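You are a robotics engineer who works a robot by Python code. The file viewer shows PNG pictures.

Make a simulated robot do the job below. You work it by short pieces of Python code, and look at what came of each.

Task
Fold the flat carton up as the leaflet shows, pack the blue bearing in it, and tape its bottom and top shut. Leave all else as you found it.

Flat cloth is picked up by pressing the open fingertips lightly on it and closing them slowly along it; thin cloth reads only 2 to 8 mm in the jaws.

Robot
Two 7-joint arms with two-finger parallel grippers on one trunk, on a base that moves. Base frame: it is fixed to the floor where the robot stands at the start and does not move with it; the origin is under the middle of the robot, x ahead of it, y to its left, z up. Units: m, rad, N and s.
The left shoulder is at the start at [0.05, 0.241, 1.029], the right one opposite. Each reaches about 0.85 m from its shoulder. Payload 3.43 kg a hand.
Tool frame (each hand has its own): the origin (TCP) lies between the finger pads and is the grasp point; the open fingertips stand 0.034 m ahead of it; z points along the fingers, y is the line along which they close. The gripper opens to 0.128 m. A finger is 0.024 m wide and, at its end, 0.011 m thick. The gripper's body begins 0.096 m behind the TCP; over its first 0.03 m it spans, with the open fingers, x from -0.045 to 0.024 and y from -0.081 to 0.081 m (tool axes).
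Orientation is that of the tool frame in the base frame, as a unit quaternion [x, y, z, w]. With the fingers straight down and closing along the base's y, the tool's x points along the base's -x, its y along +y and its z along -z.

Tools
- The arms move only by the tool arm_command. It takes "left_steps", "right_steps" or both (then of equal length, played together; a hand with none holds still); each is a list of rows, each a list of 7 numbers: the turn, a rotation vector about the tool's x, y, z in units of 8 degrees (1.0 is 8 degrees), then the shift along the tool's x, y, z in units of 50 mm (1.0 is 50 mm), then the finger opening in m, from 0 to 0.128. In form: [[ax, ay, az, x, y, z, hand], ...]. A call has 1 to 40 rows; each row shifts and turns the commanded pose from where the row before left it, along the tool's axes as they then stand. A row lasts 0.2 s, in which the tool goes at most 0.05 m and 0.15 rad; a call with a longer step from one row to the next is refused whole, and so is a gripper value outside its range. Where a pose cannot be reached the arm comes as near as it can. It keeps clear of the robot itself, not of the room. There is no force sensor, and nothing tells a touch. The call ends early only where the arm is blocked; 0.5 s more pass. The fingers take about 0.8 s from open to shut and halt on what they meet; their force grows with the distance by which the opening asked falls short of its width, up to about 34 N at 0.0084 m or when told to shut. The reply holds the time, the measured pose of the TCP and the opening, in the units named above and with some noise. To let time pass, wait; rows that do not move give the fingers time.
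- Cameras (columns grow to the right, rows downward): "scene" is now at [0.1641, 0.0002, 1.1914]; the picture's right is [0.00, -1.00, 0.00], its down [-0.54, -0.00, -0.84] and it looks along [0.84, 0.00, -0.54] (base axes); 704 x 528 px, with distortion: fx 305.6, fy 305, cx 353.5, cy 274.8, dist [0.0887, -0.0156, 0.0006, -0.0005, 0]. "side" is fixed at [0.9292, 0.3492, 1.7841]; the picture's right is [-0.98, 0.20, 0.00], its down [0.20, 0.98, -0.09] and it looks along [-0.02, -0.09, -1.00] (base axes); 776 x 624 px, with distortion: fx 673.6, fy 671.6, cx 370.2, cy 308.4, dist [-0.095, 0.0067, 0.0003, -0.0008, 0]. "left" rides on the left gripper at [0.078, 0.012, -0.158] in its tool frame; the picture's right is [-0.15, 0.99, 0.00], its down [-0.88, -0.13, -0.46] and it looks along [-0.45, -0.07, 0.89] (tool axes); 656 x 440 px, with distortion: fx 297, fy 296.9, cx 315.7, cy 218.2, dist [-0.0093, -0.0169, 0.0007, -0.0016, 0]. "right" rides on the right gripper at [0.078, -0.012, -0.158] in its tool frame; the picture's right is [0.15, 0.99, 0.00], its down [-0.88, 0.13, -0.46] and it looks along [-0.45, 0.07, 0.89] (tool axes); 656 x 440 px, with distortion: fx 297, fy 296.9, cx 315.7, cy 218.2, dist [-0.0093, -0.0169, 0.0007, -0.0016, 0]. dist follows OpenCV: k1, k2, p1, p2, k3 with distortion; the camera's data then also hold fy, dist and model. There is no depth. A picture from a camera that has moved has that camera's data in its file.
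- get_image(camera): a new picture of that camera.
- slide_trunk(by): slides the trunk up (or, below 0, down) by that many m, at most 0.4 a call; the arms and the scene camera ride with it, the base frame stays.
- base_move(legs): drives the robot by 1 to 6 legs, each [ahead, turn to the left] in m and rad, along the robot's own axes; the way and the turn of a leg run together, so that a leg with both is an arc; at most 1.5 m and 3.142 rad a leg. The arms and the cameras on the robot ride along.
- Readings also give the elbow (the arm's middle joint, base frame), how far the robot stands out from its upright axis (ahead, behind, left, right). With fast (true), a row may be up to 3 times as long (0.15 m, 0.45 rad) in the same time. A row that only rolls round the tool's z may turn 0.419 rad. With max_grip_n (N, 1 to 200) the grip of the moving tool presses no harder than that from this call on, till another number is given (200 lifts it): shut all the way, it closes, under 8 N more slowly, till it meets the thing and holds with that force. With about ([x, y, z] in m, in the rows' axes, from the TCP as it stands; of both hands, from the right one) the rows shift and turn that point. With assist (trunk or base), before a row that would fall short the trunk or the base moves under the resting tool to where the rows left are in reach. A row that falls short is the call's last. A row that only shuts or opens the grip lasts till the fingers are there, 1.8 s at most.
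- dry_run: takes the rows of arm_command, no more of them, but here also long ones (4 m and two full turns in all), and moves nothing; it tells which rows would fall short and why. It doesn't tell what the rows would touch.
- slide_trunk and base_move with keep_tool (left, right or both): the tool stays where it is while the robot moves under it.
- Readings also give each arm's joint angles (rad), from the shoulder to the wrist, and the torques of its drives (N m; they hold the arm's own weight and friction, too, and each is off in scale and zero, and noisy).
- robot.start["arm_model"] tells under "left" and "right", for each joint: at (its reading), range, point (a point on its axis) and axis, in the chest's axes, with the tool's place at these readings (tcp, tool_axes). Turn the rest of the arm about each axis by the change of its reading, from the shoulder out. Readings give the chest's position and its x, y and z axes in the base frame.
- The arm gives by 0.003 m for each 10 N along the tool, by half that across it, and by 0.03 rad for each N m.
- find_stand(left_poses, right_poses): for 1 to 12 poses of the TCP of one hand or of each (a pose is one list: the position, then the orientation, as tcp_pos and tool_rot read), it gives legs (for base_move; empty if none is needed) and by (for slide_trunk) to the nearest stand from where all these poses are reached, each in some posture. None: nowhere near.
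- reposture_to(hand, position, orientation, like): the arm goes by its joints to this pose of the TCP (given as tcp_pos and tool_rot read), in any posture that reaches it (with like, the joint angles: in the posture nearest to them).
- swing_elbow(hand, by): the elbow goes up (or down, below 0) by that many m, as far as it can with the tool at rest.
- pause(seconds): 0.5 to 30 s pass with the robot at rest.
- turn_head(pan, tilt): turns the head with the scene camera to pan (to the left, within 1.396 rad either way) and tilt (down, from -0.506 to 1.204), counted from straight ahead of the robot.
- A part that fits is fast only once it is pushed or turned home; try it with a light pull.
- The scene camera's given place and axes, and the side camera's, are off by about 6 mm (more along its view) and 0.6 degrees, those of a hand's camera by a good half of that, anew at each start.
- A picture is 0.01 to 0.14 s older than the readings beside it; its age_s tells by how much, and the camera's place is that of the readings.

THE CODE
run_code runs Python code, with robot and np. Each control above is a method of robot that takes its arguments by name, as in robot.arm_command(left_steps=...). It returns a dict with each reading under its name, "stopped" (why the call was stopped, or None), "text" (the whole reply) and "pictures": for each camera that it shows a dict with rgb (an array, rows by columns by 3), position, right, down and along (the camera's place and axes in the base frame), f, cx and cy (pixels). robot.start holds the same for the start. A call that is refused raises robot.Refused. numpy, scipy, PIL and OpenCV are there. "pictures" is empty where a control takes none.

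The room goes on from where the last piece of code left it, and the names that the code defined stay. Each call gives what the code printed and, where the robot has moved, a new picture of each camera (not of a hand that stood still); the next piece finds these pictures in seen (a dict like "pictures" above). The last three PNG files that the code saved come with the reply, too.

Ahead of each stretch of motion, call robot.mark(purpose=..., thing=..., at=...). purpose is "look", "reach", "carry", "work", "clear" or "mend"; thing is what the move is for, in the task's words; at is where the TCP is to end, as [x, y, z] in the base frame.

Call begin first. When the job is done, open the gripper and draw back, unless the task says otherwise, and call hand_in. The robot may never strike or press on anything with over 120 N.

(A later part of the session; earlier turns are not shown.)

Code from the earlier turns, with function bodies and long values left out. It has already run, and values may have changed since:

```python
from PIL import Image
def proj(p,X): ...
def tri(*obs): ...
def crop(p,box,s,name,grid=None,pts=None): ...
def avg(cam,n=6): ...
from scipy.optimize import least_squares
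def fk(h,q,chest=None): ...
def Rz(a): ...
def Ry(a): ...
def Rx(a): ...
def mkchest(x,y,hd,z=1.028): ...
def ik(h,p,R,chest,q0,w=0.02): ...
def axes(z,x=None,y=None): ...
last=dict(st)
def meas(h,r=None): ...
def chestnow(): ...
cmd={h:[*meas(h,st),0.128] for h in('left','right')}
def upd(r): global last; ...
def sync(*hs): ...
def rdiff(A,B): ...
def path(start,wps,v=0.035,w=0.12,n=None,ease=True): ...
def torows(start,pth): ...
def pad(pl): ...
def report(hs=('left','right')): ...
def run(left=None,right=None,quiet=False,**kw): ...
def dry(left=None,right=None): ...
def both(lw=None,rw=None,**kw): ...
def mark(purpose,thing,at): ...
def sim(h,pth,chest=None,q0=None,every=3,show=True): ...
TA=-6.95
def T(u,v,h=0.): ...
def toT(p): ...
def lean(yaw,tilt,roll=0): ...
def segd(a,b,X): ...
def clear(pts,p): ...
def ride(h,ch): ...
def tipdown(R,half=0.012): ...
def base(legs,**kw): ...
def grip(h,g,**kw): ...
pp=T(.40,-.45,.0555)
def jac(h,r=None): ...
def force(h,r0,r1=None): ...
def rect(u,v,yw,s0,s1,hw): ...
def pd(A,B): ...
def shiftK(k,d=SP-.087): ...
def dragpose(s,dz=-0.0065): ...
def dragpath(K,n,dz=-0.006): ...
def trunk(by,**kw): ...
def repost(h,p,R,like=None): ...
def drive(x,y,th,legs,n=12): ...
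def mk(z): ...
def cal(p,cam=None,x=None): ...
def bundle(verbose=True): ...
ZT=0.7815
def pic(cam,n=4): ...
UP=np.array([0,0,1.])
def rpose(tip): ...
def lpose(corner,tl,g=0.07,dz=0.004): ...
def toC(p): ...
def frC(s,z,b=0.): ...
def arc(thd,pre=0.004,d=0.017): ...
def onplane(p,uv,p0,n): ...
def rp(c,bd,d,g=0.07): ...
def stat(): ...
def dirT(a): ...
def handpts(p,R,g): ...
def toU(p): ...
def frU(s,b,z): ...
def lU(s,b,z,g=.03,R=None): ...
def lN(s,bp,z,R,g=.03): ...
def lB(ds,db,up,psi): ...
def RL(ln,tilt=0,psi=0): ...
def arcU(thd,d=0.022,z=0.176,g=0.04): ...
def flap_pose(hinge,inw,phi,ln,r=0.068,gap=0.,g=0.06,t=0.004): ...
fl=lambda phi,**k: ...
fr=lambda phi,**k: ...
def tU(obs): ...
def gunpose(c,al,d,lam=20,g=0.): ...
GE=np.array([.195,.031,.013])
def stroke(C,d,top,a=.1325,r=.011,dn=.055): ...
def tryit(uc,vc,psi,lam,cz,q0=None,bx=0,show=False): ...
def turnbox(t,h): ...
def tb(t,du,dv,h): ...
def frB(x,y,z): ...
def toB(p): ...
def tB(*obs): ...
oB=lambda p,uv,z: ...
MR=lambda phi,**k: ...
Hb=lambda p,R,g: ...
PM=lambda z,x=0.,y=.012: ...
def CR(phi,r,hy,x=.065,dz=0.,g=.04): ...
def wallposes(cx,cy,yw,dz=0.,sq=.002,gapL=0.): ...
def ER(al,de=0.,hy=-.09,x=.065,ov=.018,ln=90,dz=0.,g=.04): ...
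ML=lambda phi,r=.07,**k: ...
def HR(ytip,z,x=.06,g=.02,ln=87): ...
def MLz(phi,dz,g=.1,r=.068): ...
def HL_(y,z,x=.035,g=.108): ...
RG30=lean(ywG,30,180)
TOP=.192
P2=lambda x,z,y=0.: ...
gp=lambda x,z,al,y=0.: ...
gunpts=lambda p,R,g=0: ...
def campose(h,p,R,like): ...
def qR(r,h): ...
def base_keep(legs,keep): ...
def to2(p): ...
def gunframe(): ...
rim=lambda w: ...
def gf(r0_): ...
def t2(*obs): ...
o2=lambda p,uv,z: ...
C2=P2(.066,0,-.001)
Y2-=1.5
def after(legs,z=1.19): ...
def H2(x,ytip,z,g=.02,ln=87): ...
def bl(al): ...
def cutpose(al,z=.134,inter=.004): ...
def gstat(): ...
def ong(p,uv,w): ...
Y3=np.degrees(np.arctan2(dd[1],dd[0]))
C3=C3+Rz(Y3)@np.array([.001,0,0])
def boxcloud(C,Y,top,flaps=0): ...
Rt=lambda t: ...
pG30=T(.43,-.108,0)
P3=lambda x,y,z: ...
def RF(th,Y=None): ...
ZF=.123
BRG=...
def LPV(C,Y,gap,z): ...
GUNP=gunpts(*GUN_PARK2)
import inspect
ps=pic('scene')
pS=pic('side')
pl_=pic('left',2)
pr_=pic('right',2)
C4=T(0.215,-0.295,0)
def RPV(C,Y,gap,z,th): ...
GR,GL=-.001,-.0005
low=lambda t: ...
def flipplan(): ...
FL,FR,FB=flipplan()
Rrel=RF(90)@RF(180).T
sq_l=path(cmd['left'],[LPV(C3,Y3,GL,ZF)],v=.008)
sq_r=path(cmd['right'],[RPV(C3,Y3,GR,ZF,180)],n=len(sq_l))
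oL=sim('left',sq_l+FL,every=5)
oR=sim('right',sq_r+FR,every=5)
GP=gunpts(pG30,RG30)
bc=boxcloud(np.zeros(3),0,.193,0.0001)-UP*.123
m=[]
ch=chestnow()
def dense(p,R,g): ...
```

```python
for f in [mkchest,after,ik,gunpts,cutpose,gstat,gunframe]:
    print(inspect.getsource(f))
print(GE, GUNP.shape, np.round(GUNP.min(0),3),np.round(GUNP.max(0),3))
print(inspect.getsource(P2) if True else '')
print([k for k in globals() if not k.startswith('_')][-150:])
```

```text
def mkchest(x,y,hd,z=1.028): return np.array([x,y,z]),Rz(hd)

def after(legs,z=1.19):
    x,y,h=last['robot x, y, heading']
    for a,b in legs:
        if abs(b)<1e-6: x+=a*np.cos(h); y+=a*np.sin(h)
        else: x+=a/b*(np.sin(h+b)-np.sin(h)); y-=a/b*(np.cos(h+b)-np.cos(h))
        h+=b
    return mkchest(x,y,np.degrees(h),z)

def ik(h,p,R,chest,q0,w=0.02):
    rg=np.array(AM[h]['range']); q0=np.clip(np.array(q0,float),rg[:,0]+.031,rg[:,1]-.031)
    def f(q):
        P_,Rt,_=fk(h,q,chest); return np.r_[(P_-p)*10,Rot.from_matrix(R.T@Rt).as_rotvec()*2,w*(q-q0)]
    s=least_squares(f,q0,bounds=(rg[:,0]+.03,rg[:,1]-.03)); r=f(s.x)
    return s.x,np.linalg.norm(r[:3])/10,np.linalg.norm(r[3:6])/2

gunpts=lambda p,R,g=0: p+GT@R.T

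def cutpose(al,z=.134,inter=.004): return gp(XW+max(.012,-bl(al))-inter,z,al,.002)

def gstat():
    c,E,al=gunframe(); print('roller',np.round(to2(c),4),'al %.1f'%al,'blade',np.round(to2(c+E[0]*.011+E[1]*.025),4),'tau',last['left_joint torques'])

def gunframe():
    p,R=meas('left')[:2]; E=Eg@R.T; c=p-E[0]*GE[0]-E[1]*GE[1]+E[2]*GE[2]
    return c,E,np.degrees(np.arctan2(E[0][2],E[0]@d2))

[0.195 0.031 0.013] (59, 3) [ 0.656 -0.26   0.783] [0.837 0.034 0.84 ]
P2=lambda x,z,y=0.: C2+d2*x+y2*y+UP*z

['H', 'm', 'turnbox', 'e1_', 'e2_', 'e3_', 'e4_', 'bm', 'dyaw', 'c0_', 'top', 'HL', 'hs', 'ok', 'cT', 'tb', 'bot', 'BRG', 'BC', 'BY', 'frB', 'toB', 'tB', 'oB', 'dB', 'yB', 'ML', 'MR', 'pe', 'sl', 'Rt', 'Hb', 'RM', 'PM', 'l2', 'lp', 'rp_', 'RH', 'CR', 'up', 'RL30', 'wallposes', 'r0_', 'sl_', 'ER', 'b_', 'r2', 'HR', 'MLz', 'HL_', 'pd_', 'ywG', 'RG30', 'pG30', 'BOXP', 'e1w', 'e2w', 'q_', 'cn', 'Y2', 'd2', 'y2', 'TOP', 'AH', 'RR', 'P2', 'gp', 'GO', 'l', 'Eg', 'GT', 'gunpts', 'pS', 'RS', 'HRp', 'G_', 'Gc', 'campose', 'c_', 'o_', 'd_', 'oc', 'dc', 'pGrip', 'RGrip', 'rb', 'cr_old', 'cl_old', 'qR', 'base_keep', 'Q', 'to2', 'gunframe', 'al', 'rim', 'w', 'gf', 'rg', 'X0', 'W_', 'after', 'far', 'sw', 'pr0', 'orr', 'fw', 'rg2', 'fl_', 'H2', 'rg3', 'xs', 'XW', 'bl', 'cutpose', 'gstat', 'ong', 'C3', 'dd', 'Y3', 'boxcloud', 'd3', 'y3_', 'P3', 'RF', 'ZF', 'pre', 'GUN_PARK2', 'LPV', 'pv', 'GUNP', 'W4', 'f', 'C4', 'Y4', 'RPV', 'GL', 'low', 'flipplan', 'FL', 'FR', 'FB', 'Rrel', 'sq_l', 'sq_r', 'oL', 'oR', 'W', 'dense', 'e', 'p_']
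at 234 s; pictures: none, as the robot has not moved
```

```python
TP=.104
def stroke(C,Y,top=TP):
    d=Rz(Y)[:,0]; G=lambda x,z,al: gunpose(C+d*x+UP*z,al,d,30)
    return [G(-.136,top-.057,88),G(-.136,top-.01,80),G(-.125,top+.01,55),G(-.05,top+.006,50),G(.05,top+.006,45),G(.13,top+.006,43),G(.143,top,38),G(.137,top-.058,35),G(.145,top-.058,58)]
def stand(u,v,hd,z):
    b=T(u,v,0); return mkchest(b[0],b[1],TA+hd,z)
def ev(C,Y,st,show=False):
    S=stroke(C,Y); q=np.array([.8,1.4,-1.,2.,-1.2,.8,-.8]); out=[]
    for p,R,g in S:
        q,e,er=ik('left',p,R,st,q); pts=fk('left',q,st)[2]; G=gunpts(p,R)
        fr=((G-st[0])@st[1][:,0]).min()
        out.append((np.linalg.norm(pts[5]-pts[1]),e,fr,G[:,2].min()-ZT,handpts(p,R,.02)[:,2].min()-ZT,clear(pts,p),q[3],q[5]))
        if show: print(np.round(q,2),np.round(out[-1],3),'roll z',round(G[((G-st[0])@st[1][:,0]).argmin(),2],3))
    return np.array(out)
for cu in(.19,.215,.24):
  for cv in(-.295,):
    for bu,hd,z in[(-.22,2,1.10),(-.28,2,1.10),(-.30,2,1.10),(-.34,2,1.10),(-.28,-15,1.10),(-.28,2,1.03)]:
        o=ev(T(cu,cv,0),Y3,stand(bu,-.325,hd,z)); print(cu,cv,bu,hd,z,'sw',np.round(o[:,0],2),'front %.3f'%o[:,2].min(),'leaf %.3f'%o[:,5].min(),'err %.3f'%o[:,1].max())
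ev(T(.215,-.295,0),Y3,stand(-.28,-.325,2,1.1),True);
```

```text
0.19 -0.295 -0.22 2 1.1 sw [0.27 0.25 0.28 0.36 0.46 0.54 0.56 0.58 0.55] front 0.165 leaf 0.130 err 0.000
0.19 -0.295 -0.28 2 1.1 sw [0.32 0.3  0.33 0.41 0.52 0.6  0.61 0.61 0.61] front 0.225 leaf 0.159 err 0.010
0.19 -0.295 -0.3 2 1.1 sw [0.33 0.32 0.35 0.43 0.54 0.61 0.61 0.61 0.61] front 0.245 leaf 0.168 err 0.019
0.19 -0.295 -0.34 2 1.1 sw [0.37 0.35 0.39 0.47 0.57 0.61 0.61 0.61 0.61] front 0.285 leaf 0.186 err 0.038
0.19 -0.295 -0.28 -15 1.1 sw [0.27 0.24 0.27 0.35 0.45 0.53 0.55 0.57 0.54] front 0.205 leaf 0.138 err 0.000
0.19 -0.295 -0.28 2 1.03 sw [0.28 0.27 0.32 0.4  0.5  0.59 0.61 0.61 0.59] front 0.225 leaf 0.142 err 0.001
0.215 -0.295 -0.22 2 1.1 sw [0.29 0.27 0.3  0.38 0.48 0.56 0.58 0.6  0.57] front 0.190 leaf 0.130 err 0.000
0.215 -0.295 -0.28 2 1.1 sw [0.34 0.32 0.36 0.44 0.54 0.61 0.61 0.61 0.61] front 0.250 leaf 0.162 err 0.021
0.215 -0.295 -0.3 2 1.1 sw [0.36 0.34 0.38 0.46 0.56 0.61 0.61 0.61 0.61] front 0.270 leaf 0.172 err 0.030
0.215 -0.295 -0.34 2 1.1 sw [0.39 0.38 0.41 0.49 0.6  0.61 0.61 0.61 0.61] front 0.310 leaf 0.191 err 0.051
0.215 -0.295 -0.28 -15 1.1 sw [0.29 0.26 0.29 0.37 0.48 0.56 0.58 0.59 0.57] front 0.229 leaf 0.139 err 0.000
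0.215 -0.295 -0.28 2 1.03 sw [0.3  0.3  0.34 0.42 0.53 0.61 0.61 0.61 0.61] front 0.250 leaf 0.147 err 0.013
0.24 -0.295 -0.22 2 1.1 sw [0.31 0.29 0.33 0.4  0.51 0.59 0.61 0.61 0.6 ] front 0.215 leaf 0.132 err 0.005
0.24 -0.295 -0.28 2 1.1 sw [0.36 0.35 0.38 0.46 0.57 0.61 0.61 0.61 0.61] front 0.275 leaf 0.167 err 0.033
0.24 -0.295 -0.3 2 1.1 sw [0.38 0.36 0.4  0.48 0.58 0.61 0.61 0.61 0.61] front 0.295 leaf 0.174 err 0.043
0.24 -0.295 -0.34 2 1.1 sw [0.41 0.4  0.44 0.52 0.61 0.61 0.61 0.61 0.61] front 0.335 leaf 0.188 err 0.066
0.24 -0.295 -0.28 -15 1.1 sw [0.3  0.28 0.32 0.4  0.5  0.58 0.6  0.61 0.59] front 0.253 leaf 0.141 err 0.002
0.24 -0.295 -0.28 2 1.03 sw [0.33 0.32 0.36 0.45 0.55 0.61 0.61 0.61 0.61] front 0.275 leaf 0.146 err 0.025
[ 0.07  0.53 -0.43  2.1  -0.61  0.84 -1.57] [0.339 0.    0.25  0.036 0.059 0.241 2.099 0.841] roll z 0.937
[ 0.22  0.59 -0.46  2.16 -0.57  0.64 -1.34] [0.323 0.    0.266 0.083 0.107 0.235 2.161 0.638] roll z 0.999
[ 0.47  0.67 -0.62  2.02 -0.46  0.4  -0.98] [0.358 0.    0.328 0.104 0.128 0.204 2.022 0.396] roll z 1.02
[ 0.66  0.56 -0.68  1.68 -0.44  0.52 -0.91] [0.437 0.    0.414 0.1   0.124 0.172 1.678 0.517] roll z 1.019
[ 0.93  0.36 -0.73  1.1  -0.43  0.75 -0.88] [0.541 0.    0.526 0.099 0.124 0.162 1.101 0.754] roll z 0.994
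[ 1.3   0.03 -0.71  0.14 -0.42  1.16 -1.02] [0.611 0.005 0.609 0.099 0.124 0.202 0.139 1.161] roll z 0.994
[ 1.3   0.02 -0.73  0.13 -0.43  1.07 -0.94] [0.611 0.014 0.628 0.093 0.111 0.206 0.131 1.073] roll z 0.89
[ 1.21  0.02 -0.72  0.13 -0.42  1.05 -0.98] [0.611 0.021 0.622 0.035 0.049 0.211 0.131 1.051] roll z 0.832
[ 1.21  0.02 -0.67  0.13 -0.39  1.31 -1.34] [0.611 0.008 0.592 0.036 0.06  0.207 0.132 1.306] roll z 0.95
at 234 s; pictures: none, as the robot has not moved
```

```python
C4=T(0.207,-0.285,0)
FL,FR,FB=flipplan()
oL=sim('left',FL,show=False); oR=sim('right',FR,show=False)
print('leaflet',min(clear(o[1],x[0]) for o,x in zip(oL,FL)),'left-gun',min(pd(handpts(*x),GP) for x in FL),'qmax',np.round(np.array([o[0] for o in oL]).max(0),2))
r0=dict(last)
mark('reach','carton',RPV(C3,Y3,GR,ZF,180)[0])
sq_l=path(cmd['left'],[LPV(C3,Y3,GL,ZF)],n=5); sq_r=path(cmd['right'],[RPV(C3,Y3,GR,ZF,180)],n=5)
run(left=sq_l,right=sq_r)
for h in('left','right'): print(h,np.round(Rz(Y3).T@(meas(h)[0]-cmd[h][0]),4),np.round(Rz(Y3).T@force(h,r0),1))
```

```text
leaflet 0.136 left-gun 0.09249335593159326 qmax [ 0.97  1.62 -0.97  2.24 -1.18  1.02 -0.66]
t 235.8 chest [0.128, -0.3058, 1.1916]
left p [ 0.6061 -0.2037  0.9199] err mm [-1.1  1.4 -2.9] rot err [-0.1  0.2  0.3] open 0.0001 
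   q [0.834, 1.417, -1.073, 2.033, -1.295, 0.852, -0.771] elbow [0.4045, 0.1739, 1.1537] tau [5.63, 5.01, 7.1, 1.38, 1.04, -0.96, 0.03]
right p [ 0.5855 -0.454   0.9039] err mm [-1.3 -1.3 -0.6] rot err [0. 0. 0.] open 0.0595 
   q [0.99, 0.384, -1.445, 0.867, -0.255, 1.333, 1.14] elbow [0.2992, -0.7253, 1.0294] tau [10.05, -2.23, 5.91, 3.13, 1.22, 0.55, -0.08]
left [-0.0012  0.0014 -0.0029] [-0.9  3.6 -1. ]
right [-0.0012 -0.0014 -0.0006] [ 0.  -4.9  0.5]
at 236 s; pictures: scene, right, left, side
```

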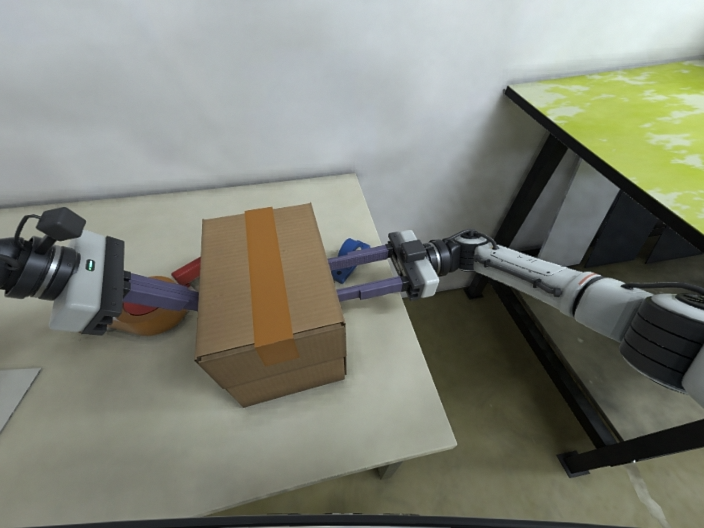

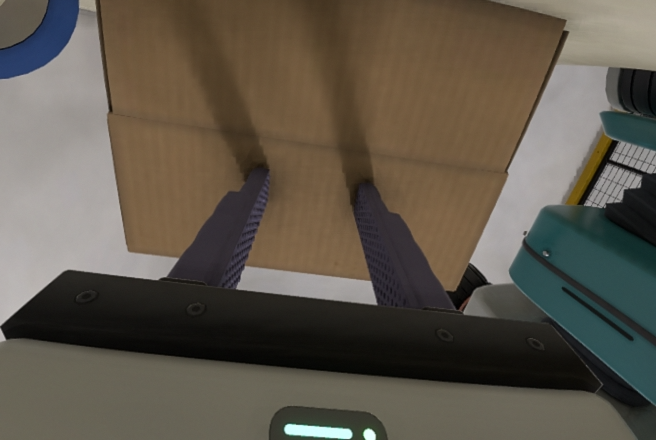

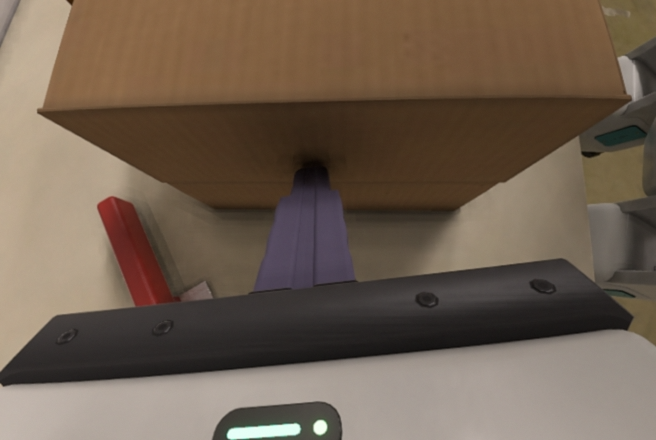

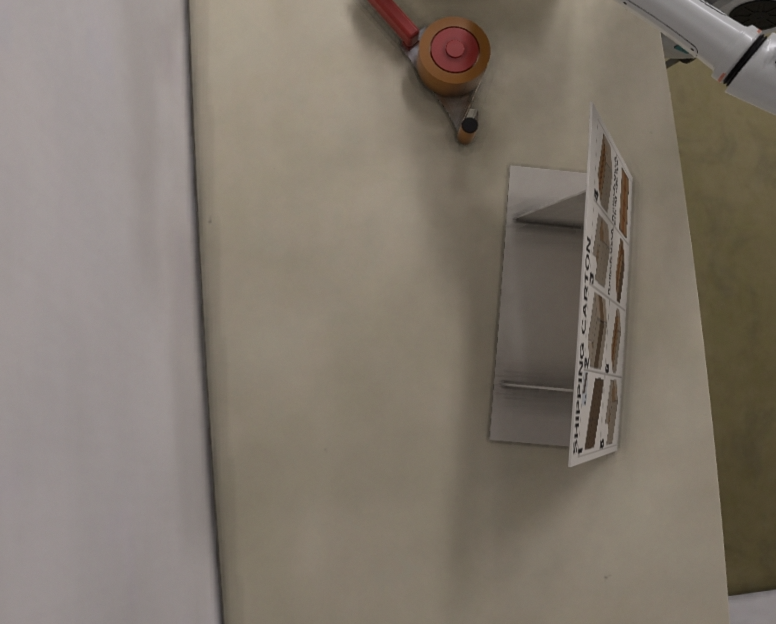

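```python
GR,GL=-.0027,-.0022
FL,FR,FB=flipplan()
L0=[LPV(C3,Y3,GL,ZF+.001)]; R0=[RPV(C3,Y3,GR,ZF,180)]
FLb=[[p+UP*.001,R,g] for p,R,g in FL]
mark('carry','carton',FR[-1][0])
run(left=L0+FLb[:-1],right=R0+FR[:-1])
for h in('left','right'): print(h,np.round(Rz(Y3).T@(meas(h)[0]-cmd[h][0]),4))
```

```text
t 242.5 chest [0.128, -0.3058, 1.1916]
left p [ 0.5473 -0.1839  0.8856] err mm [-0.6  2.9 -1.2] rot err [0.2 0.1 0.3] open 0.0001 
   q [0.7, 1.567, -1.166, 2.194, -1.33, 0.634, -0.822] elbow [0.3706, 0.191, 1.1804] tau [4.09, 4.07, 6.09, 3.18, 1.52, -1.23, -0.02]
right p [ 0.526  -0.4354  0.8661] err mm [-1.6 -4.4 -1.4] rot err [ 0.1 -0.2  0.2] open 0.0595 
   q [0.576, 0.386, -0.857, 1.108, -0.822, 1.353, -1.824] elbow [0.2237, -0.7034, 0.9522] tau [7.81, -2.84, 4.11, 6.44, 1.59, -0.14, -0.05]
left [-0.0008  0.0029 -0.0012]
right [-0.0013 -0.0045 -0.0014]
at 242 s; pictures: scene, right, left, side
```

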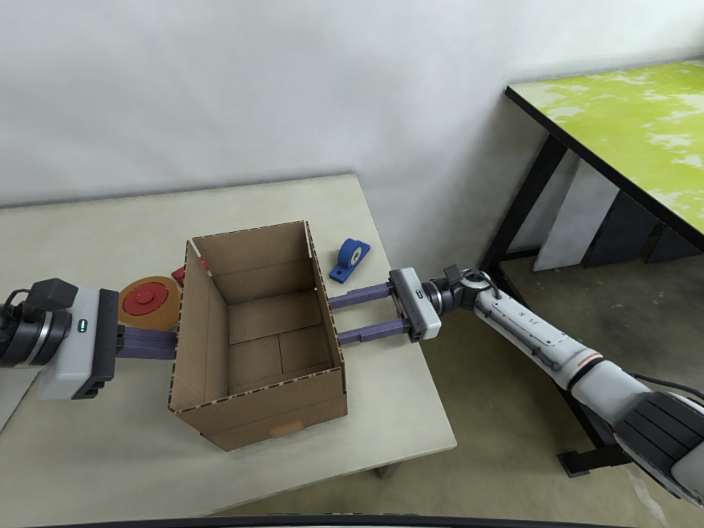

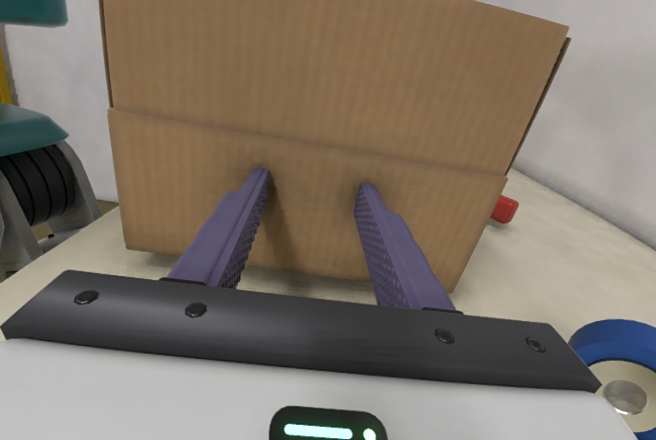

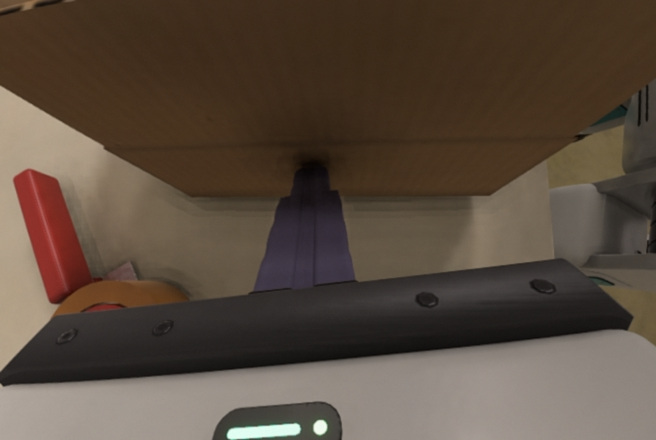

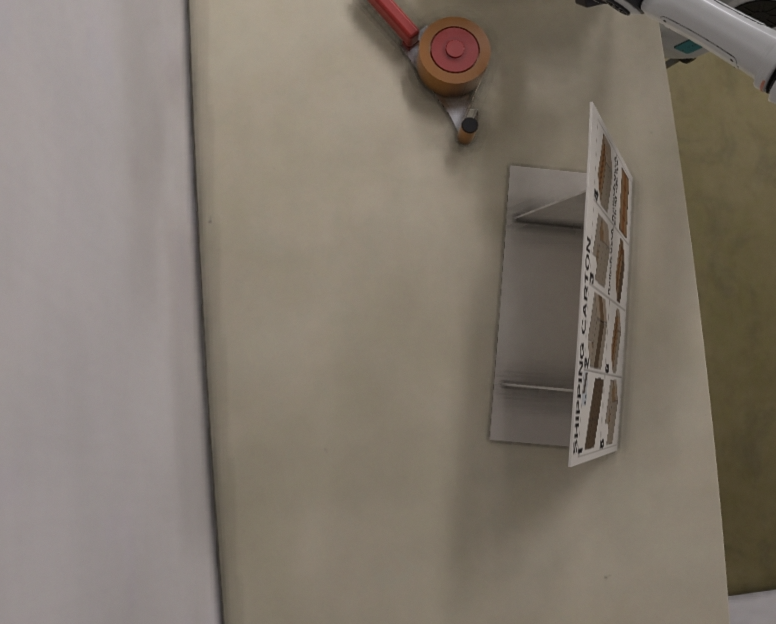

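```python
r0=dict(last)
mark('carry','carton',RPV(C4,Y3,GR,.0705,0)[0])
zs=[.081,.076,.0725,.0708]
run(left=[LPV(C4,Y3,GL,z+.001) for z in zs],right=[RPV(C4,Y3,GR,z,0) for z in zs])
for h in('left','right'): print(h,np.round(Rz(Y3).T@(meas(h)[0]-cmd[h][0]),4),np.round(Rz(Y3).T@force(h,r0),1))
ps=pic('scene',6); crop(ps,(150,200,390,470),4.5,'a.png',grid=20)
```

```text
t 243.8 chest [0.1279, -0.3057, 1.1916]
left p [ 0.5471 -0.1833  0.8698] err mm [-0.8  3.5 -1.8] rot err [0.4 0.1 0.3] open 0.0001 
   q [0.674, 1.545, -1.185, 2.171, -1.354, 0.602, -0.834] elbow [0.3783, 0.1907, 1.1755] tau [3.52, 3.49, 5.82, 4.03, 1.61, -1.33, 0.0]
right p [ 0.526  -0.4338  0.8513] err mm [-1.6 -2.8 -1. ] rot err [ 0.  -0.3  0.3] open 0.0596 
   q [0.578, 0.358, -0.86, 1.04, -0.829, 1.377, -1.871] elbow [0.2268, -0.6967, 0.9532] tau [8.34, -3.28, 3.54, 5.62, 1.58, -0.1, 0.06]
left [-0.001   0.0035 -0.0018] [0.4 1.8 1. ]
right [-0.0014 -0.0029 -0.001 ] [-0.1 -0.4  0.2]
at 244 s; pictures: scene, right, left, side, a.png
```

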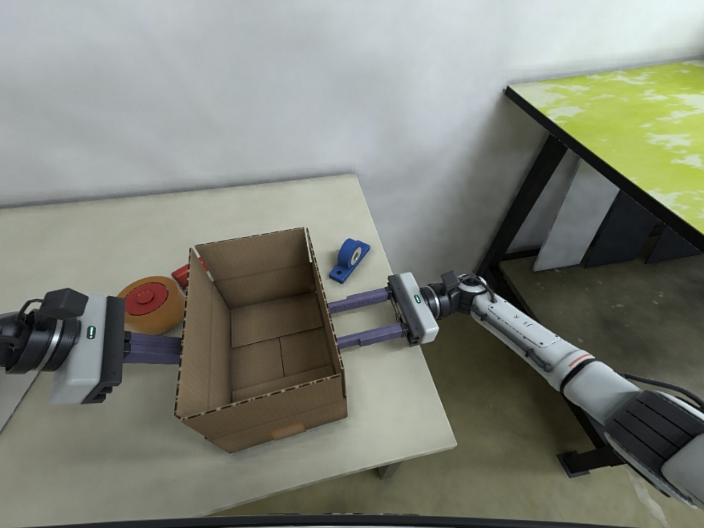

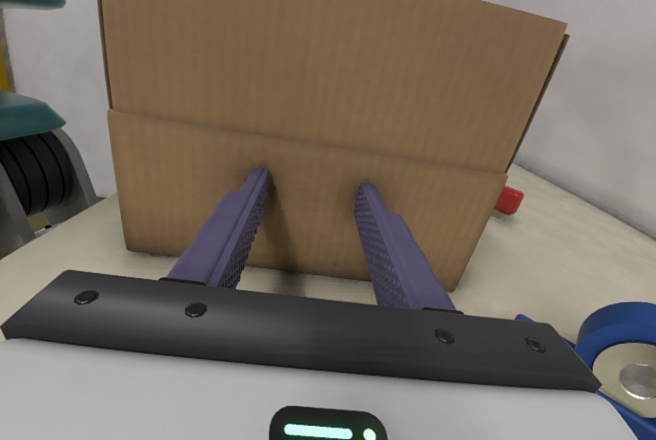

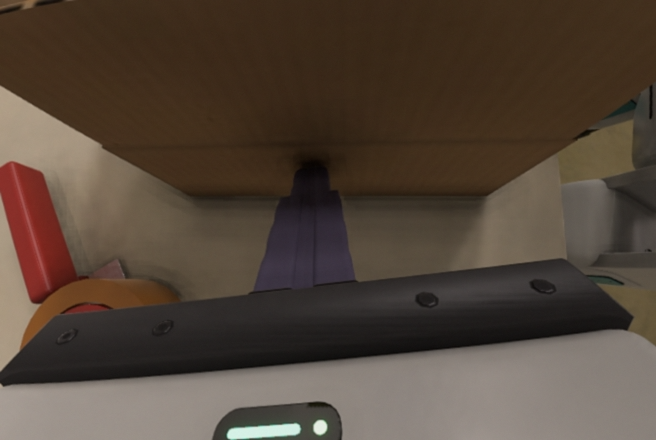

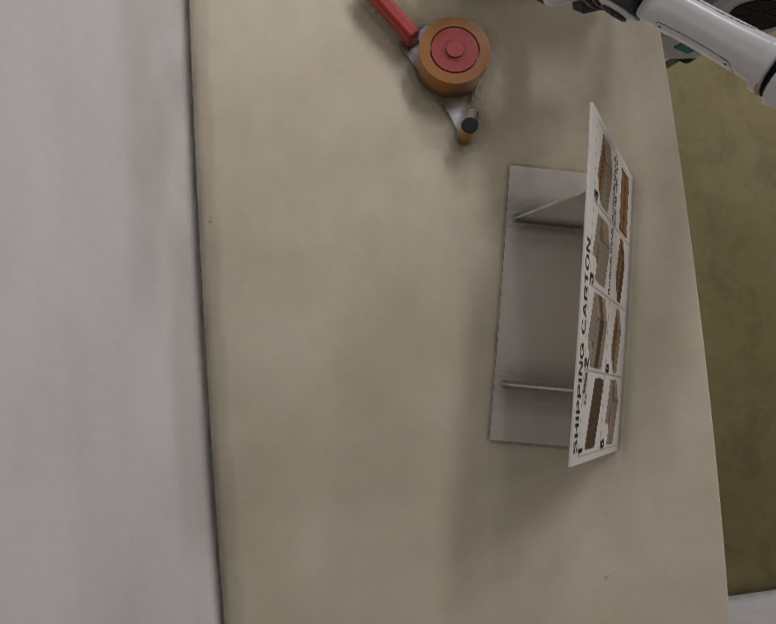

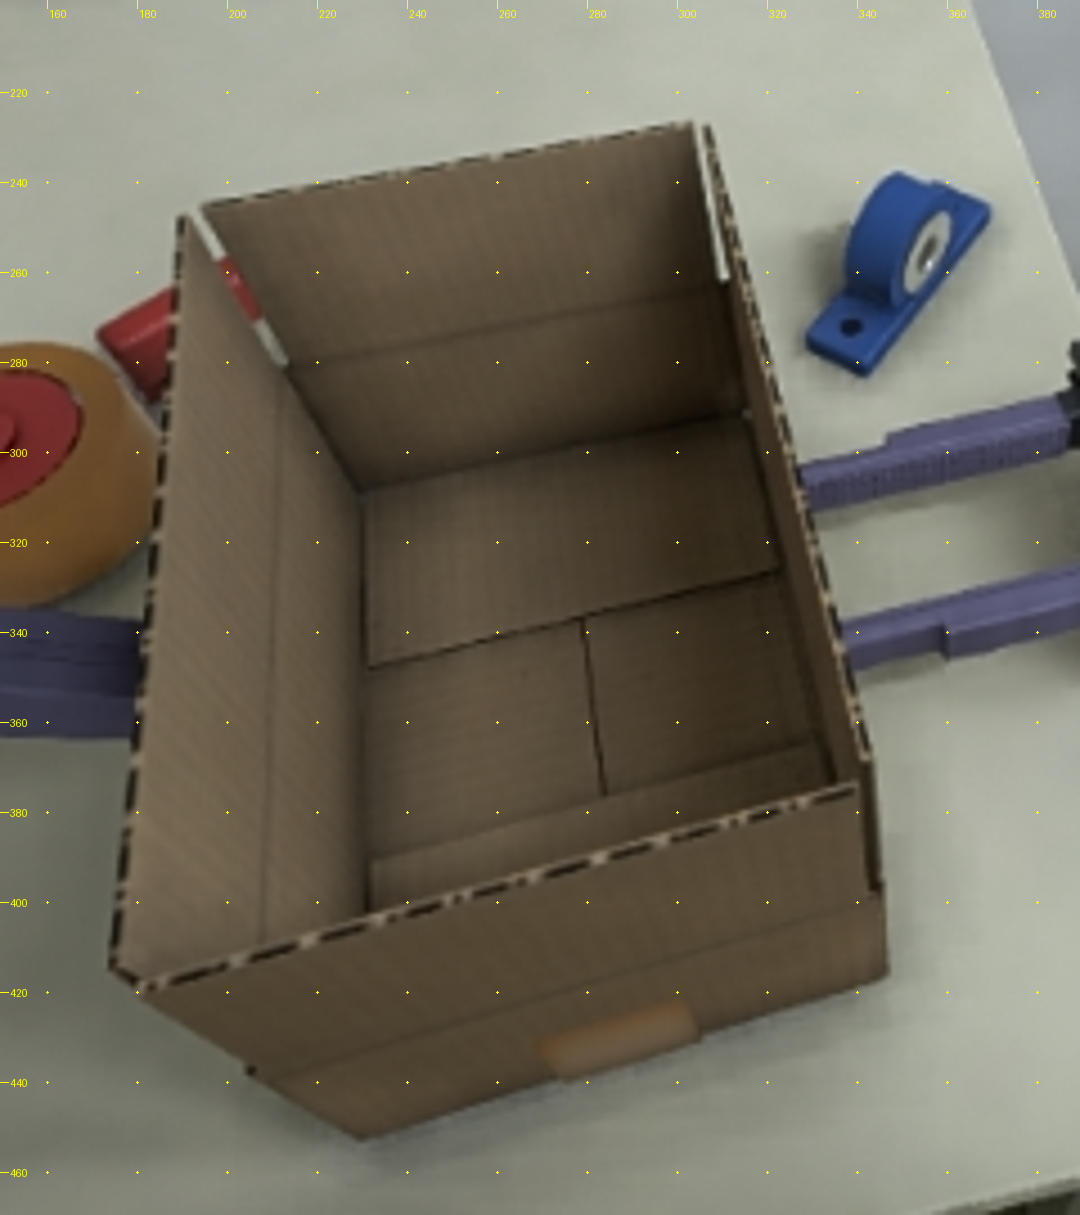

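```python
obs=[((-.132,.092,0.001),(229.5,452.7)),((-.132,-.092,0.001),(346.5,416)),((-.128,.09,1),(174.3,414.5)),((.128,.09,1),(190,247.3)),((.128,-.09,1),(306.6,227.2)),((-.128,-.09,1),(342.2,368)),((-.13,.0855,2),(181,419.5)),((-.13,-.0855,2),(339,375)),((.13,.0855,2),(194.5,245)),((.13,-.0855,2),(303,227))]
def f_(x):
    C=np.r_[x[:2],ZT]; P=np.array([C+Rz(x[2])@np.array([a,b,x[3] if c==1 else x[4] if c==2 else c]) for (a,b,c),_ in obs])
    return (proj(ps,P)-np.array([o[1] for o in obs])).ravel()
s=least_squares(f_,[C4[0],C4[1],Y3,.193,.189]); print(np.round(s.x,4),np.round(s.fun,1),C4,Y3)
Cf=np.r_[s.x[:2],ZT]; Yf=s.x[2]
for uv in[(269,431),(301.5,422),(275,439.5),(305,430.5),(260,421.5),(320,404.5)]:
    P=onplane(ps,uv,Cf+Rz(Yf)@np.array([-.132,0,0]),Rz(Yf)[:,0]); print(uv,np.round(Rz(Yf).T@(P-Cf),4))
for uv in[(213,280.5),(311,262.5),(260,273)]:
    P=onplane(ps,uv,Cf+Rz(Yf)@np.array([.128,0,0]),Rz(Yf)[:,0]); print('far',uv,np.round(Rz(Yf).T@(P-Cf),4))
crop(ps,(240,395,330,455),12,'a.png',grid=10)
```

```text
[ 0.5329 -0.3055 -3.7013  0.1942  0.19  ] [-0.4  0.6  0.1  0.8  0.6  1.5  0.3 -1.5 -0.9 -0.9 -0.2  1.4  0.1 -1.8 -0.2 -1.7  0.1  1.2  0.2  0.8] [ 0.536  -0.308   0.7815] -3.900655381776818
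(269, 431) [-0.132   0.0231  0.0515]
(301.5, 422) [-0.132  -0.0232  0.0469]
(275, 439.5) [-0.132   0.0248 -0.0033]
(305, 430.5) [-0.132  -0.0224 -0.0054]
(260, 421.5) [-0.132   0.0238  0.1056]
(320, 404.5) [-0.132  -0.0556  0.1024]
far (213, 280.5) [0.128  0.0876 0.1039]
far (311, 262.5) [ 0.128  -0.0889  0.101 ]
far (260, 273) [0.128  0.0071 0.0995]
at 244 s; pictures: a.png
```

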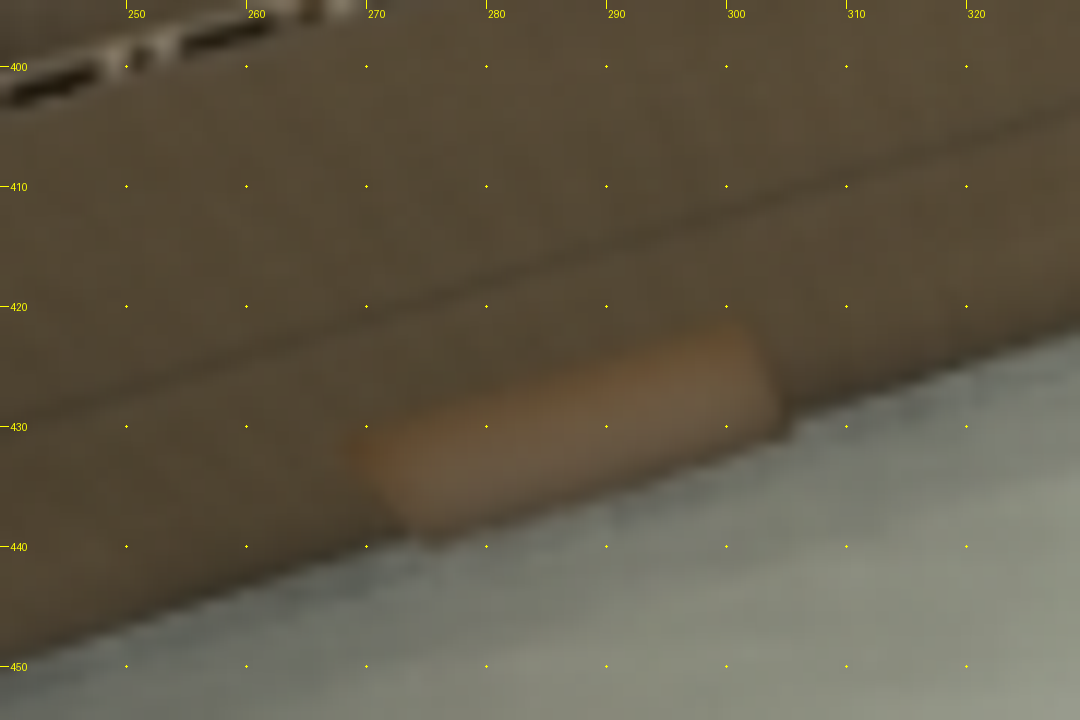

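```python
import linecache
C5=np.array([.533,-.3068,ZT]); Y5=-3.8; DZ=-.089
def P5(x,y,z): return C5+Rz(Y5)@np.array([x,y,z],float)
def to5(p): return Rz(-Y5)@(np.array(p)-C5)
d5=Rz(Y5)[:,0].copy(); y5=Rz(Y5)[:,1].copy()
print(toT(C5),'TOP',TOP)
pB=np.r_[pp[:2],ZT+.054]
RK={'bear':[pB,lean(40,12,180)],'place':[P5(0,.01,.062),lean(Y5+90,12,180)],'far0':[P5(.145,-.035,.2),lean(Y5+90,25,180)],'far1':[P5(.07,-.035,.14),lean(Y5+90,25,180)],'edge':[P5(.065,-.10,.21),lean(Y5+90,92,180)],'top':[P5(.056,-.03,.117),lean(Y5+90,87,180)]}
LK={'near0':[P5(-.07,.02,.205),lean(Y5-90,15,180)],'near1':[P5(0,.02,.13),lean(Y5-90,15,180)],'maj':[P5(.035,.13,.205),lean(Y5-90,30,180)],'gunpre':[pG30-RG30[:,2]*.07,RG30],'gun':[pG30,RG30]}
for bu,hd,z in[(-.24,-4,1.10),(-.24,-4,1.15),(-.24,-4,1.19),(-.24,-8,1.15),(-.225,-4,1.19),(-.225,-4,1.15)]:
    st=stand(bu,-.3255,hd,z); print('---',bu,hd,z)
    q=np.array(last['right_joint angles']); s=''
    for k,(p,R) in RK.items():
        q,e,er=ik('right',p,R,st,q); pts=fk('right',q,st)[2]; s+=' %s %.3f'%(k,np.linalg.norm(pts[5]-pts[1]))+('!' if e>.002 else '')
    print(s); q=np.array(last['left_joint angles']); s=''
    for k,(p,R) in LK.items():
        q,e,er=ik('left',p,R,st,q); pts=fk('left',q,st)[2]; s+=' %s %.3f lf %.3f q4 %.2f'%(k,np.linalg.norm(pts[5]-pts[1]),clear(pts,p),q[3])+('!' if e>.002 else '')
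    print(s)
    o=ev(C5,Y5,st); print(' stroke sw',np.round(o[:,0],2),'front %.3f'%o[:,2].min(),'leaf %.3f'%o[:,5].min(),'q4 %.2f'%o[:,6].max())
```

```text
[ 0.2039 -0.2842 -0.    ] TOP 0.192
--- -0.24 -4 1.1
 bear 0.580 place 0.482 far0 0.593 far1 0.513 edge 0.510 top 0.518
 near0 0.345 lf 0.180 q4 2.07 near1 0.392 lf 0.160 q4 1.88 maj 0.412 lf 0.166 q4 1.79 gunpre 0.527 lf 0.077 q4 1.20 gun 0.546 lf 0.088 q4 1.06
 stroke sw [0.28 0.26 0.29 0.37 0.47 0.55 0.57 0.58 0.56] front 0.193 leaf 0.126 q4 2.41
--- -0.24 -4 1.15
 bear 0.586 place 0.487 far0 0.587 far1 0.512 edge 0.524 top 0.538
 near0 0.332 lf 0.189 q4 2.13 near1 0.390 lf 0.172 q4 1.89 maj 0.404 lf 0.176 q4 1.83 gunpre 0.530 lf 0.084 q4 1.17 gun 0.555 lf 0.094 q4 1.00
 stroke sw [0.32 0.29 0.31 0.39 0.48 0.56 0.58 0.6  0.58] front 0.193 leaf 0.139 q4 2.29
--- -0.24 -4 1.19
 bear 0.593 place 0.495 far0 0.585 far1 0.515 edge 0.538 top 0.557
 near0 0.326 lf 0.198 q4 2.15 near1 0.393 lf 0.182 q4 1.88 maj 0.402 lf 0.184 q4 1.84 gunpre 0.536 lf 0.092 q4 1.13 gun 0.565 lf 0.101 q4 0.92
 stroke sw [0.35 0.32 0.34 0.41 0.5  0.58 0.6  0.61 0.6 ] front 0.193 leaf 0.148 q4 2.19
--- -0.24 -8 1.15
 bear 0.602 place 0.502 far0 0.603 far1 0.529 edge 0.540 top 0.553
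 near0 0.315 lf 0.176 q4 2.19 near1 0.373 lf 0.161 q4 1.96 maj 0.389 lf 0.175 q4 1.89 gunpre 0.515 lf 0.082 q4 1.27 gun 0.540 lf 0.087 q4 1.11
 stroke sw [0.31 0.28 0.3  0.37 0.47 0.55 0.57 0.59 0.56] front 0.188 leaf 0.135 q4 2.34
--- -0.225 -4 1.19
 bear 0.578 place 0.482 far0 0.571 far1 0.501 edge 0.524 top 0.544
 near0 0.312 lf 0.187 q4 2.20 near1 0.379 lf 0.171 q4 1.94 maj 0.387 lf 0.182 q4 1.90 gunpre 0.522 lf 0.088 q4 1.23 gun 0.550 lf 0.093 q4 1.03
 stroke sw [0.34 0.31 0.32 0.39 0.49 0.56 0.58 0.61 0.58] front 0.178 leaf 0.143 q4 2.23
--- -0.225 -4 1.15
 bear 0.571 place 0.474 far0 0.572 far1 0.498 edge 0.510 top 0.525
 near0 0.318 lf 0.178 q4 2.18 near1 0.376 lf 0.160 q4 1.95 maj 0.389 lf 0.174 q4 1.89 gunpre 0.515 lf 0.080 q4 1.27 gun 0.540 lf 0.086 q4 1.11
 stroke sw [0.31 0.28 0.3  0.37 0.47 0.55 0.57 0.59 0.56] front 0.178 leaf 0.133 q4 2.33
at 244 s; pictures: none, as the robot has not moved
```

```python
prA=pr_; pr2=pic('right',3); pl2=pic('left',3)
crop(prA,(456,100,656,440),3,'a.png',grid=20); crop(pr2,(0,0,200,300),3.5,'b.png',grid=20); crop(pl2,(500,0,656,330),3,'c.png',grid=20)
import re
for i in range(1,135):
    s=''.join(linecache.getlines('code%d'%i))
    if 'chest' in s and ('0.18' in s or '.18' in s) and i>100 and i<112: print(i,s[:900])
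print(robot.start['stands out'] if 'stands out' in robot.start else robot.start.keys())
```

```text
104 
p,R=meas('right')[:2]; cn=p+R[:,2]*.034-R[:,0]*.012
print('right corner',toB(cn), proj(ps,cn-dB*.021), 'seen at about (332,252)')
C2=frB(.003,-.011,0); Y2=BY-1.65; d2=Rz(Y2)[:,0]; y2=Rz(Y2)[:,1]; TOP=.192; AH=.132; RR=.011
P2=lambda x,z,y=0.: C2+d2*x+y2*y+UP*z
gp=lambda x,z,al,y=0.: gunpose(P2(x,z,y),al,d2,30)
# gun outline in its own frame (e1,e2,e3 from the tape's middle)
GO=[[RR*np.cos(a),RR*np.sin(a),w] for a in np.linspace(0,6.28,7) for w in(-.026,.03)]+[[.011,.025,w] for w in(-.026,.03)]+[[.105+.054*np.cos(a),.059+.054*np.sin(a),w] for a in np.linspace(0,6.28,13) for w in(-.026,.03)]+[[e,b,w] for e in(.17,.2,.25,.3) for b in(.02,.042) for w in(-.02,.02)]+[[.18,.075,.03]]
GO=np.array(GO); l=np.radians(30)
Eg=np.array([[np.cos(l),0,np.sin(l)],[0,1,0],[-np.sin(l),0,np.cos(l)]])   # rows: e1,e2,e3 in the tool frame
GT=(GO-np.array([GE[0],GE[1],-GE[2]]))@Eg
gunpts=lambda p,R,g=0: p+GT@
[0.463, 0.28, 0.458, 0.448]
at 244 s; pictures: a.png, b.png, c.png
```

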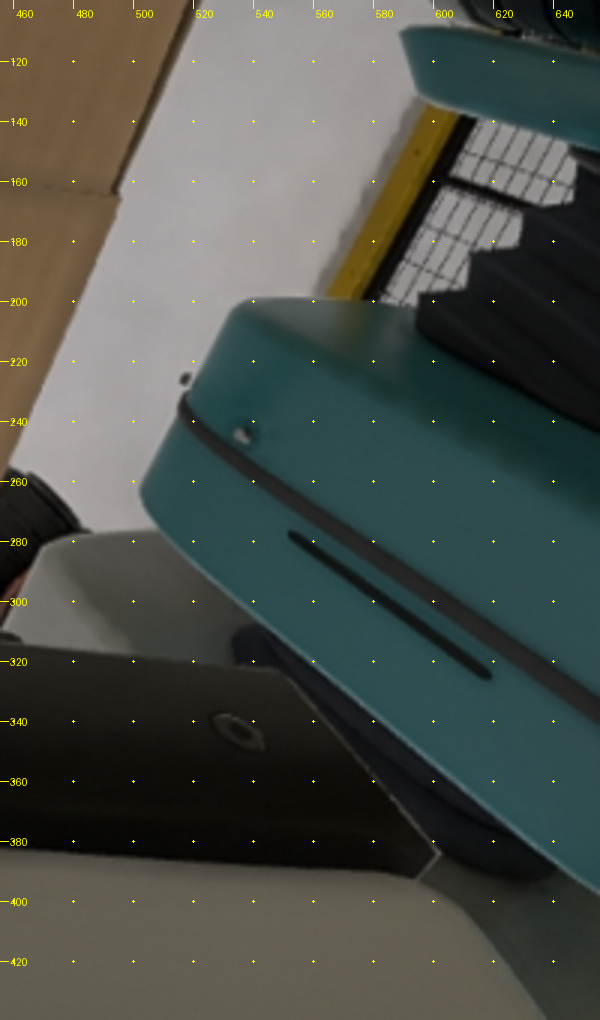

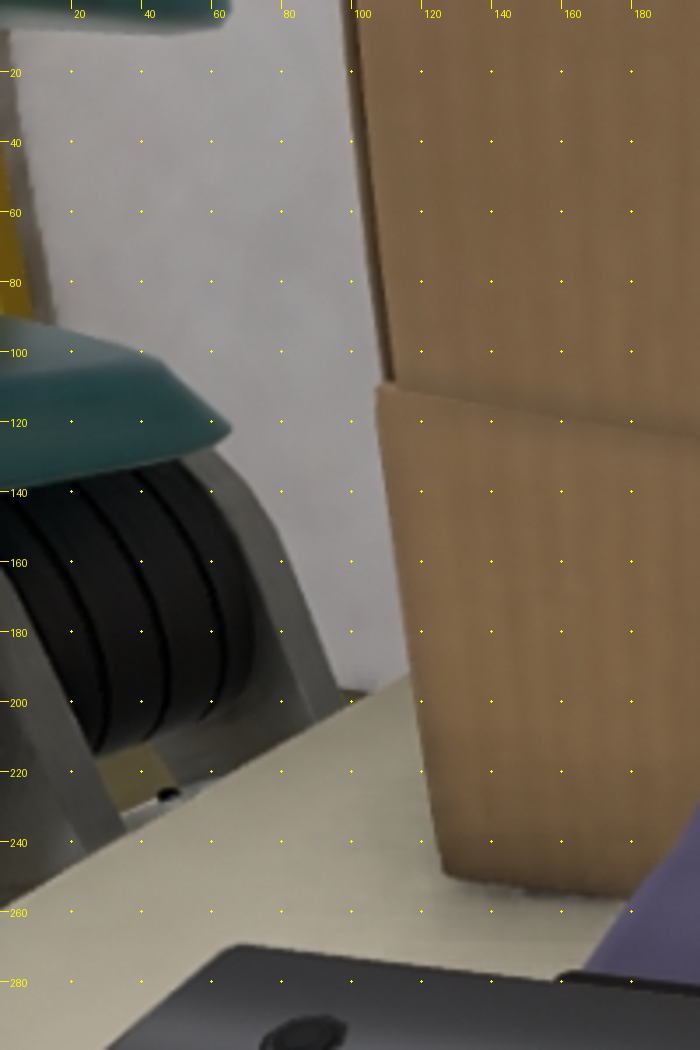

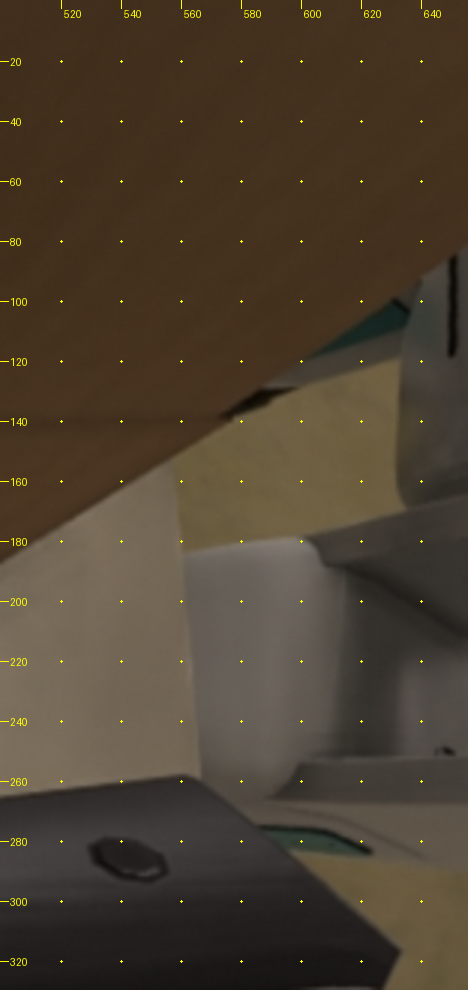

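```python
ch=chestnow(); rel=lambda P: np.round(ch[1].T@(P-ch[0]),3)
for a,b in[((589,110),(65,122)),((595,131),(46,103)),((534,200),(64,7))]:
    P,e=tri((prA,a),(pr2,b)); print(a,b,rel(P),e)
for a in[(534,200),(515,235),(502,262),(537,245),(552,278),(618,325),(589,110)]:
    print(a,[tuple(rel(onplane(prA,a,ch[0]+ch[1][:,1]*y,ch[1][:,1]))[[0,2]].tolist()) for y in(0,.06,.12)])
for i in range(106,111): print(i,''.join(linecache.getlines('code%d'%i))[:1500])
```

```text
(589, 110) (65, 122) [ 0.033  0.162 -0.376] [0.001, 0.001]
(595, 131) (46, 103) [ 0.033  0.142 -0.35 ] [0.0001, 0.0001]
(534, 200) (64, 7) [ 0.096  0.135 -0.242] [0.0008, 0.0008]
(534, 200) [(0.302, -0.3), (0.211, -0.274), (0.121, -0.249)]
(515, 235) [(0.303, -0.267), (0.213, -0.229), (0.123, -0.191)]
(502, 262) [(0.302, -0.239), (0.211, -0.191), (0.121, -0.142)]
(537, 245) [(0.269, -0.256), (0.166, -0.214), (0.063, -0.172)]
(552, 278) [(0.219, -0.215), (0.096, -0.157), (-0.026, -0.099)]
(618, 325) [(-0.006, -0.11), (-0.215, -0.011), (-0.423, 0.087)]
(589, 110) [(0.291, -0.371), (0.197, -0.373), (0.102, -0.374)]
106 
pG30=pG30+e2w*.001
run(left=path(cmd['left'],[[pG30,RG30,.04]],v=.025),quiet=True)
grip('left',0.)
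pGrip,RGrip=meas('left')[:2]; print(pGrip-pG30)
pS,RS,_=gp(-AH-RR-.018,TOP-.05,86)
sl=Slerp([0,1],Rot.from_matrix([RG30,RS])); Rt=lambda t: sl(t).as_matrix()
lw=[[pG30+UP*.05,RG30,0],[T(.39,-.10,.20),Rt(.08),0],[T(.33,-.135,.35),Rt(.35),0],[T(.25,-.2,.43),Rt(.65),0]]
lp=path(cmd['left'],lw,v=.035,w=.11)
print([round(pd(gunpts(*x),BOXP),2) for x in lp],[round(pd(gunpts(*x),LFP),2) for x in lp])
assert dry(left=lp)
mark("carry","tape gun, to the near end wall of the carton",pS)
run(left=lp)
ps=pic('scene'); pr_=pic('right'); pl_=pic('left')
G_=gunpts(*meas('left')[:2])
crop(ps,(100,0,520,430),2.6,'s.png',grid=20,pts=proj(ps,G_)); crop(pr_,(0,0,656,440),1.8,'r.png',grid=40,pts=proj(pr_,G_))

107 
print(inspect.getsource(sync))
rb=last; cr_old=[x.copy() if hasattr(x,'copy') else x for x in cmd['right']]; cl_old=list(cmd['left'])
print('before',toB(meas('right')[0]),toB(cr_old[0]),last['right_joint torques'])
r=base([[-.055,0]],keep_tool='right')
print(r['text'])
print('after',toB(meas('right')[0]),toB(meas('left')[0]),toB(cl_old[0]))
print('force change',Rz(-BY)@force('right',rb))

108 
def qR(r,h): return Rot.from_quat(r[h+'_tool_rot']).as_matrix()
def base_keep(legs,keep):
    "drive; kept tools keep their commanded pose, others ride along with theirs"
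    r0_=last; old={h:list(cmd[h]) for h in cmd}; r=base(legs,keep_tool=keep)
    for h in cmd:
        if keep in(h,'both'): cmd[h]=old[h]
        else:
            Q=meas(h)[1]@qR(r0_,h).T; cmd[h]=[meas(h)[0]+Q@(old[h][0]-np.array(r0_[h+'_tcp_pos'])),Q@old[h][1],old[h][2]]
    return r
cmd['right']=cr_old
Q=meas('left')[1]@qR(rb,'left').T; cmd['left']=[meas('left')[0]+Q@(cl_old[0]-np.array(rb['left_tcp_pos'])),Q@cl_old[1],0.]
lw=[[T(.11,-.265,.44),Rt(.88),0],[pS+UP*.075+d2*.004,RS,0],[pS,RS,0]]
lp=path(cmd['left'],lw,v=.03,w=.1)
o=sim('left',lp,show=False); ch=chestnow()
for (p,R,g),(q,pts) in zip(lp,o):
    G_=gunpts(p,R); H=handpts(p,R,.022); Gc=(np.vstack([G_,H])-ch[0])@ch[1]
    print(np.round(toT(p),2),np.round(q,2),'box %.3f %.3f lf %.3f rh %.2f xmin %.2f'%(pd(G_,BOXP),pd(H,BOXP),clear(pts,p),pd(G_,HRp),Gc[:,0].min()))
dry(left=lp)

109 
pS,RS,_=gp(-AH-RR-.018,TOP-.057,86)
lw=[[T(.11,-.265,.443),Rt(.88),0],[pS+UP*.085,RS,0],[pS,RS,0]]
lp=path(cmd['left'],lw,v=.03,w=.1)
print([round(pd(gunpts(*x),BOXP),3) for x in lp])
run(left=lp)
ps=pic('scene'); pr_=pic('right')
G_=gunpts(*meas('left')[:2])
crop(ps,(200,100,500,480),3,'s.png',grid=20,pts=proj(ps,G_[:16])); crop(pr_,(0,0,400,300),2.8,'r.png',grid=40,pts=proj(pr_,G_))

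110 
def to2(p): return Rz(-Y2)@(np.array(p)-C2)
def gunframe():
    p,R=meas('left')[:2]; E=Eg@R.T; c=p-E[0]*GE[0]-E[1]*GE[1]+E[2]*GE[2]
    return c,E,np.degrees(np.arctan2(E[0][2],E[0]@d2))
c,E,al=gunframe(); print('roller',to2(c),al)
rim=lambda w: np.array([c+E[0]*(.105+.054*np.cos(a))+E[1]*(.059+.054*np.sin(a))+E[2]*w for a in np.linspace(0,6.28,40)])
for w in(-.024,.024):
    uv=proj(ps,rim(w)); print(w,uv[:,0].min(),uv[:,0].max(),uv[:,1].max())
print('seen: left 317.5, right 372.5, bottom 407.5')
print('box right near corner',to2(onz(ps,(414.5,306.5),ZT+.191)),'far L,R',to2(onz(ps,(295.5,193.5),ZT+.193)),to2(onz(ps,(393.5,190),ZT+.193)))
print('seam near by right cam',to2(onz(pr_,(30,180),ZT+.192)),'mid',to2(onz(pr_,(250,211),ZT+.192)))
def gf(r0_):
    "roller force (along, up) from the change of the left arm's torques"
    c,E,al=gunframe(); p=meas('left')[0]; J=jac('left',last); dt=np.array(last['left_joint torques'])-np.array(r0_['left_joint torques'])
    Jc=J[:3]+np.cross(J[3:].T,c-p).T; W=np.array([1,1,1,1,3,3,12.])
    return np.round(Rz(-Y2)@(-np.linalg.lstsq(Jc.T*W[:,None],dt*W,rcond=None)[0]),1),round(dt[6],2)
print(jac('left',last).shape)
at 244 s; pictures: none, as the robot has not moved
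```

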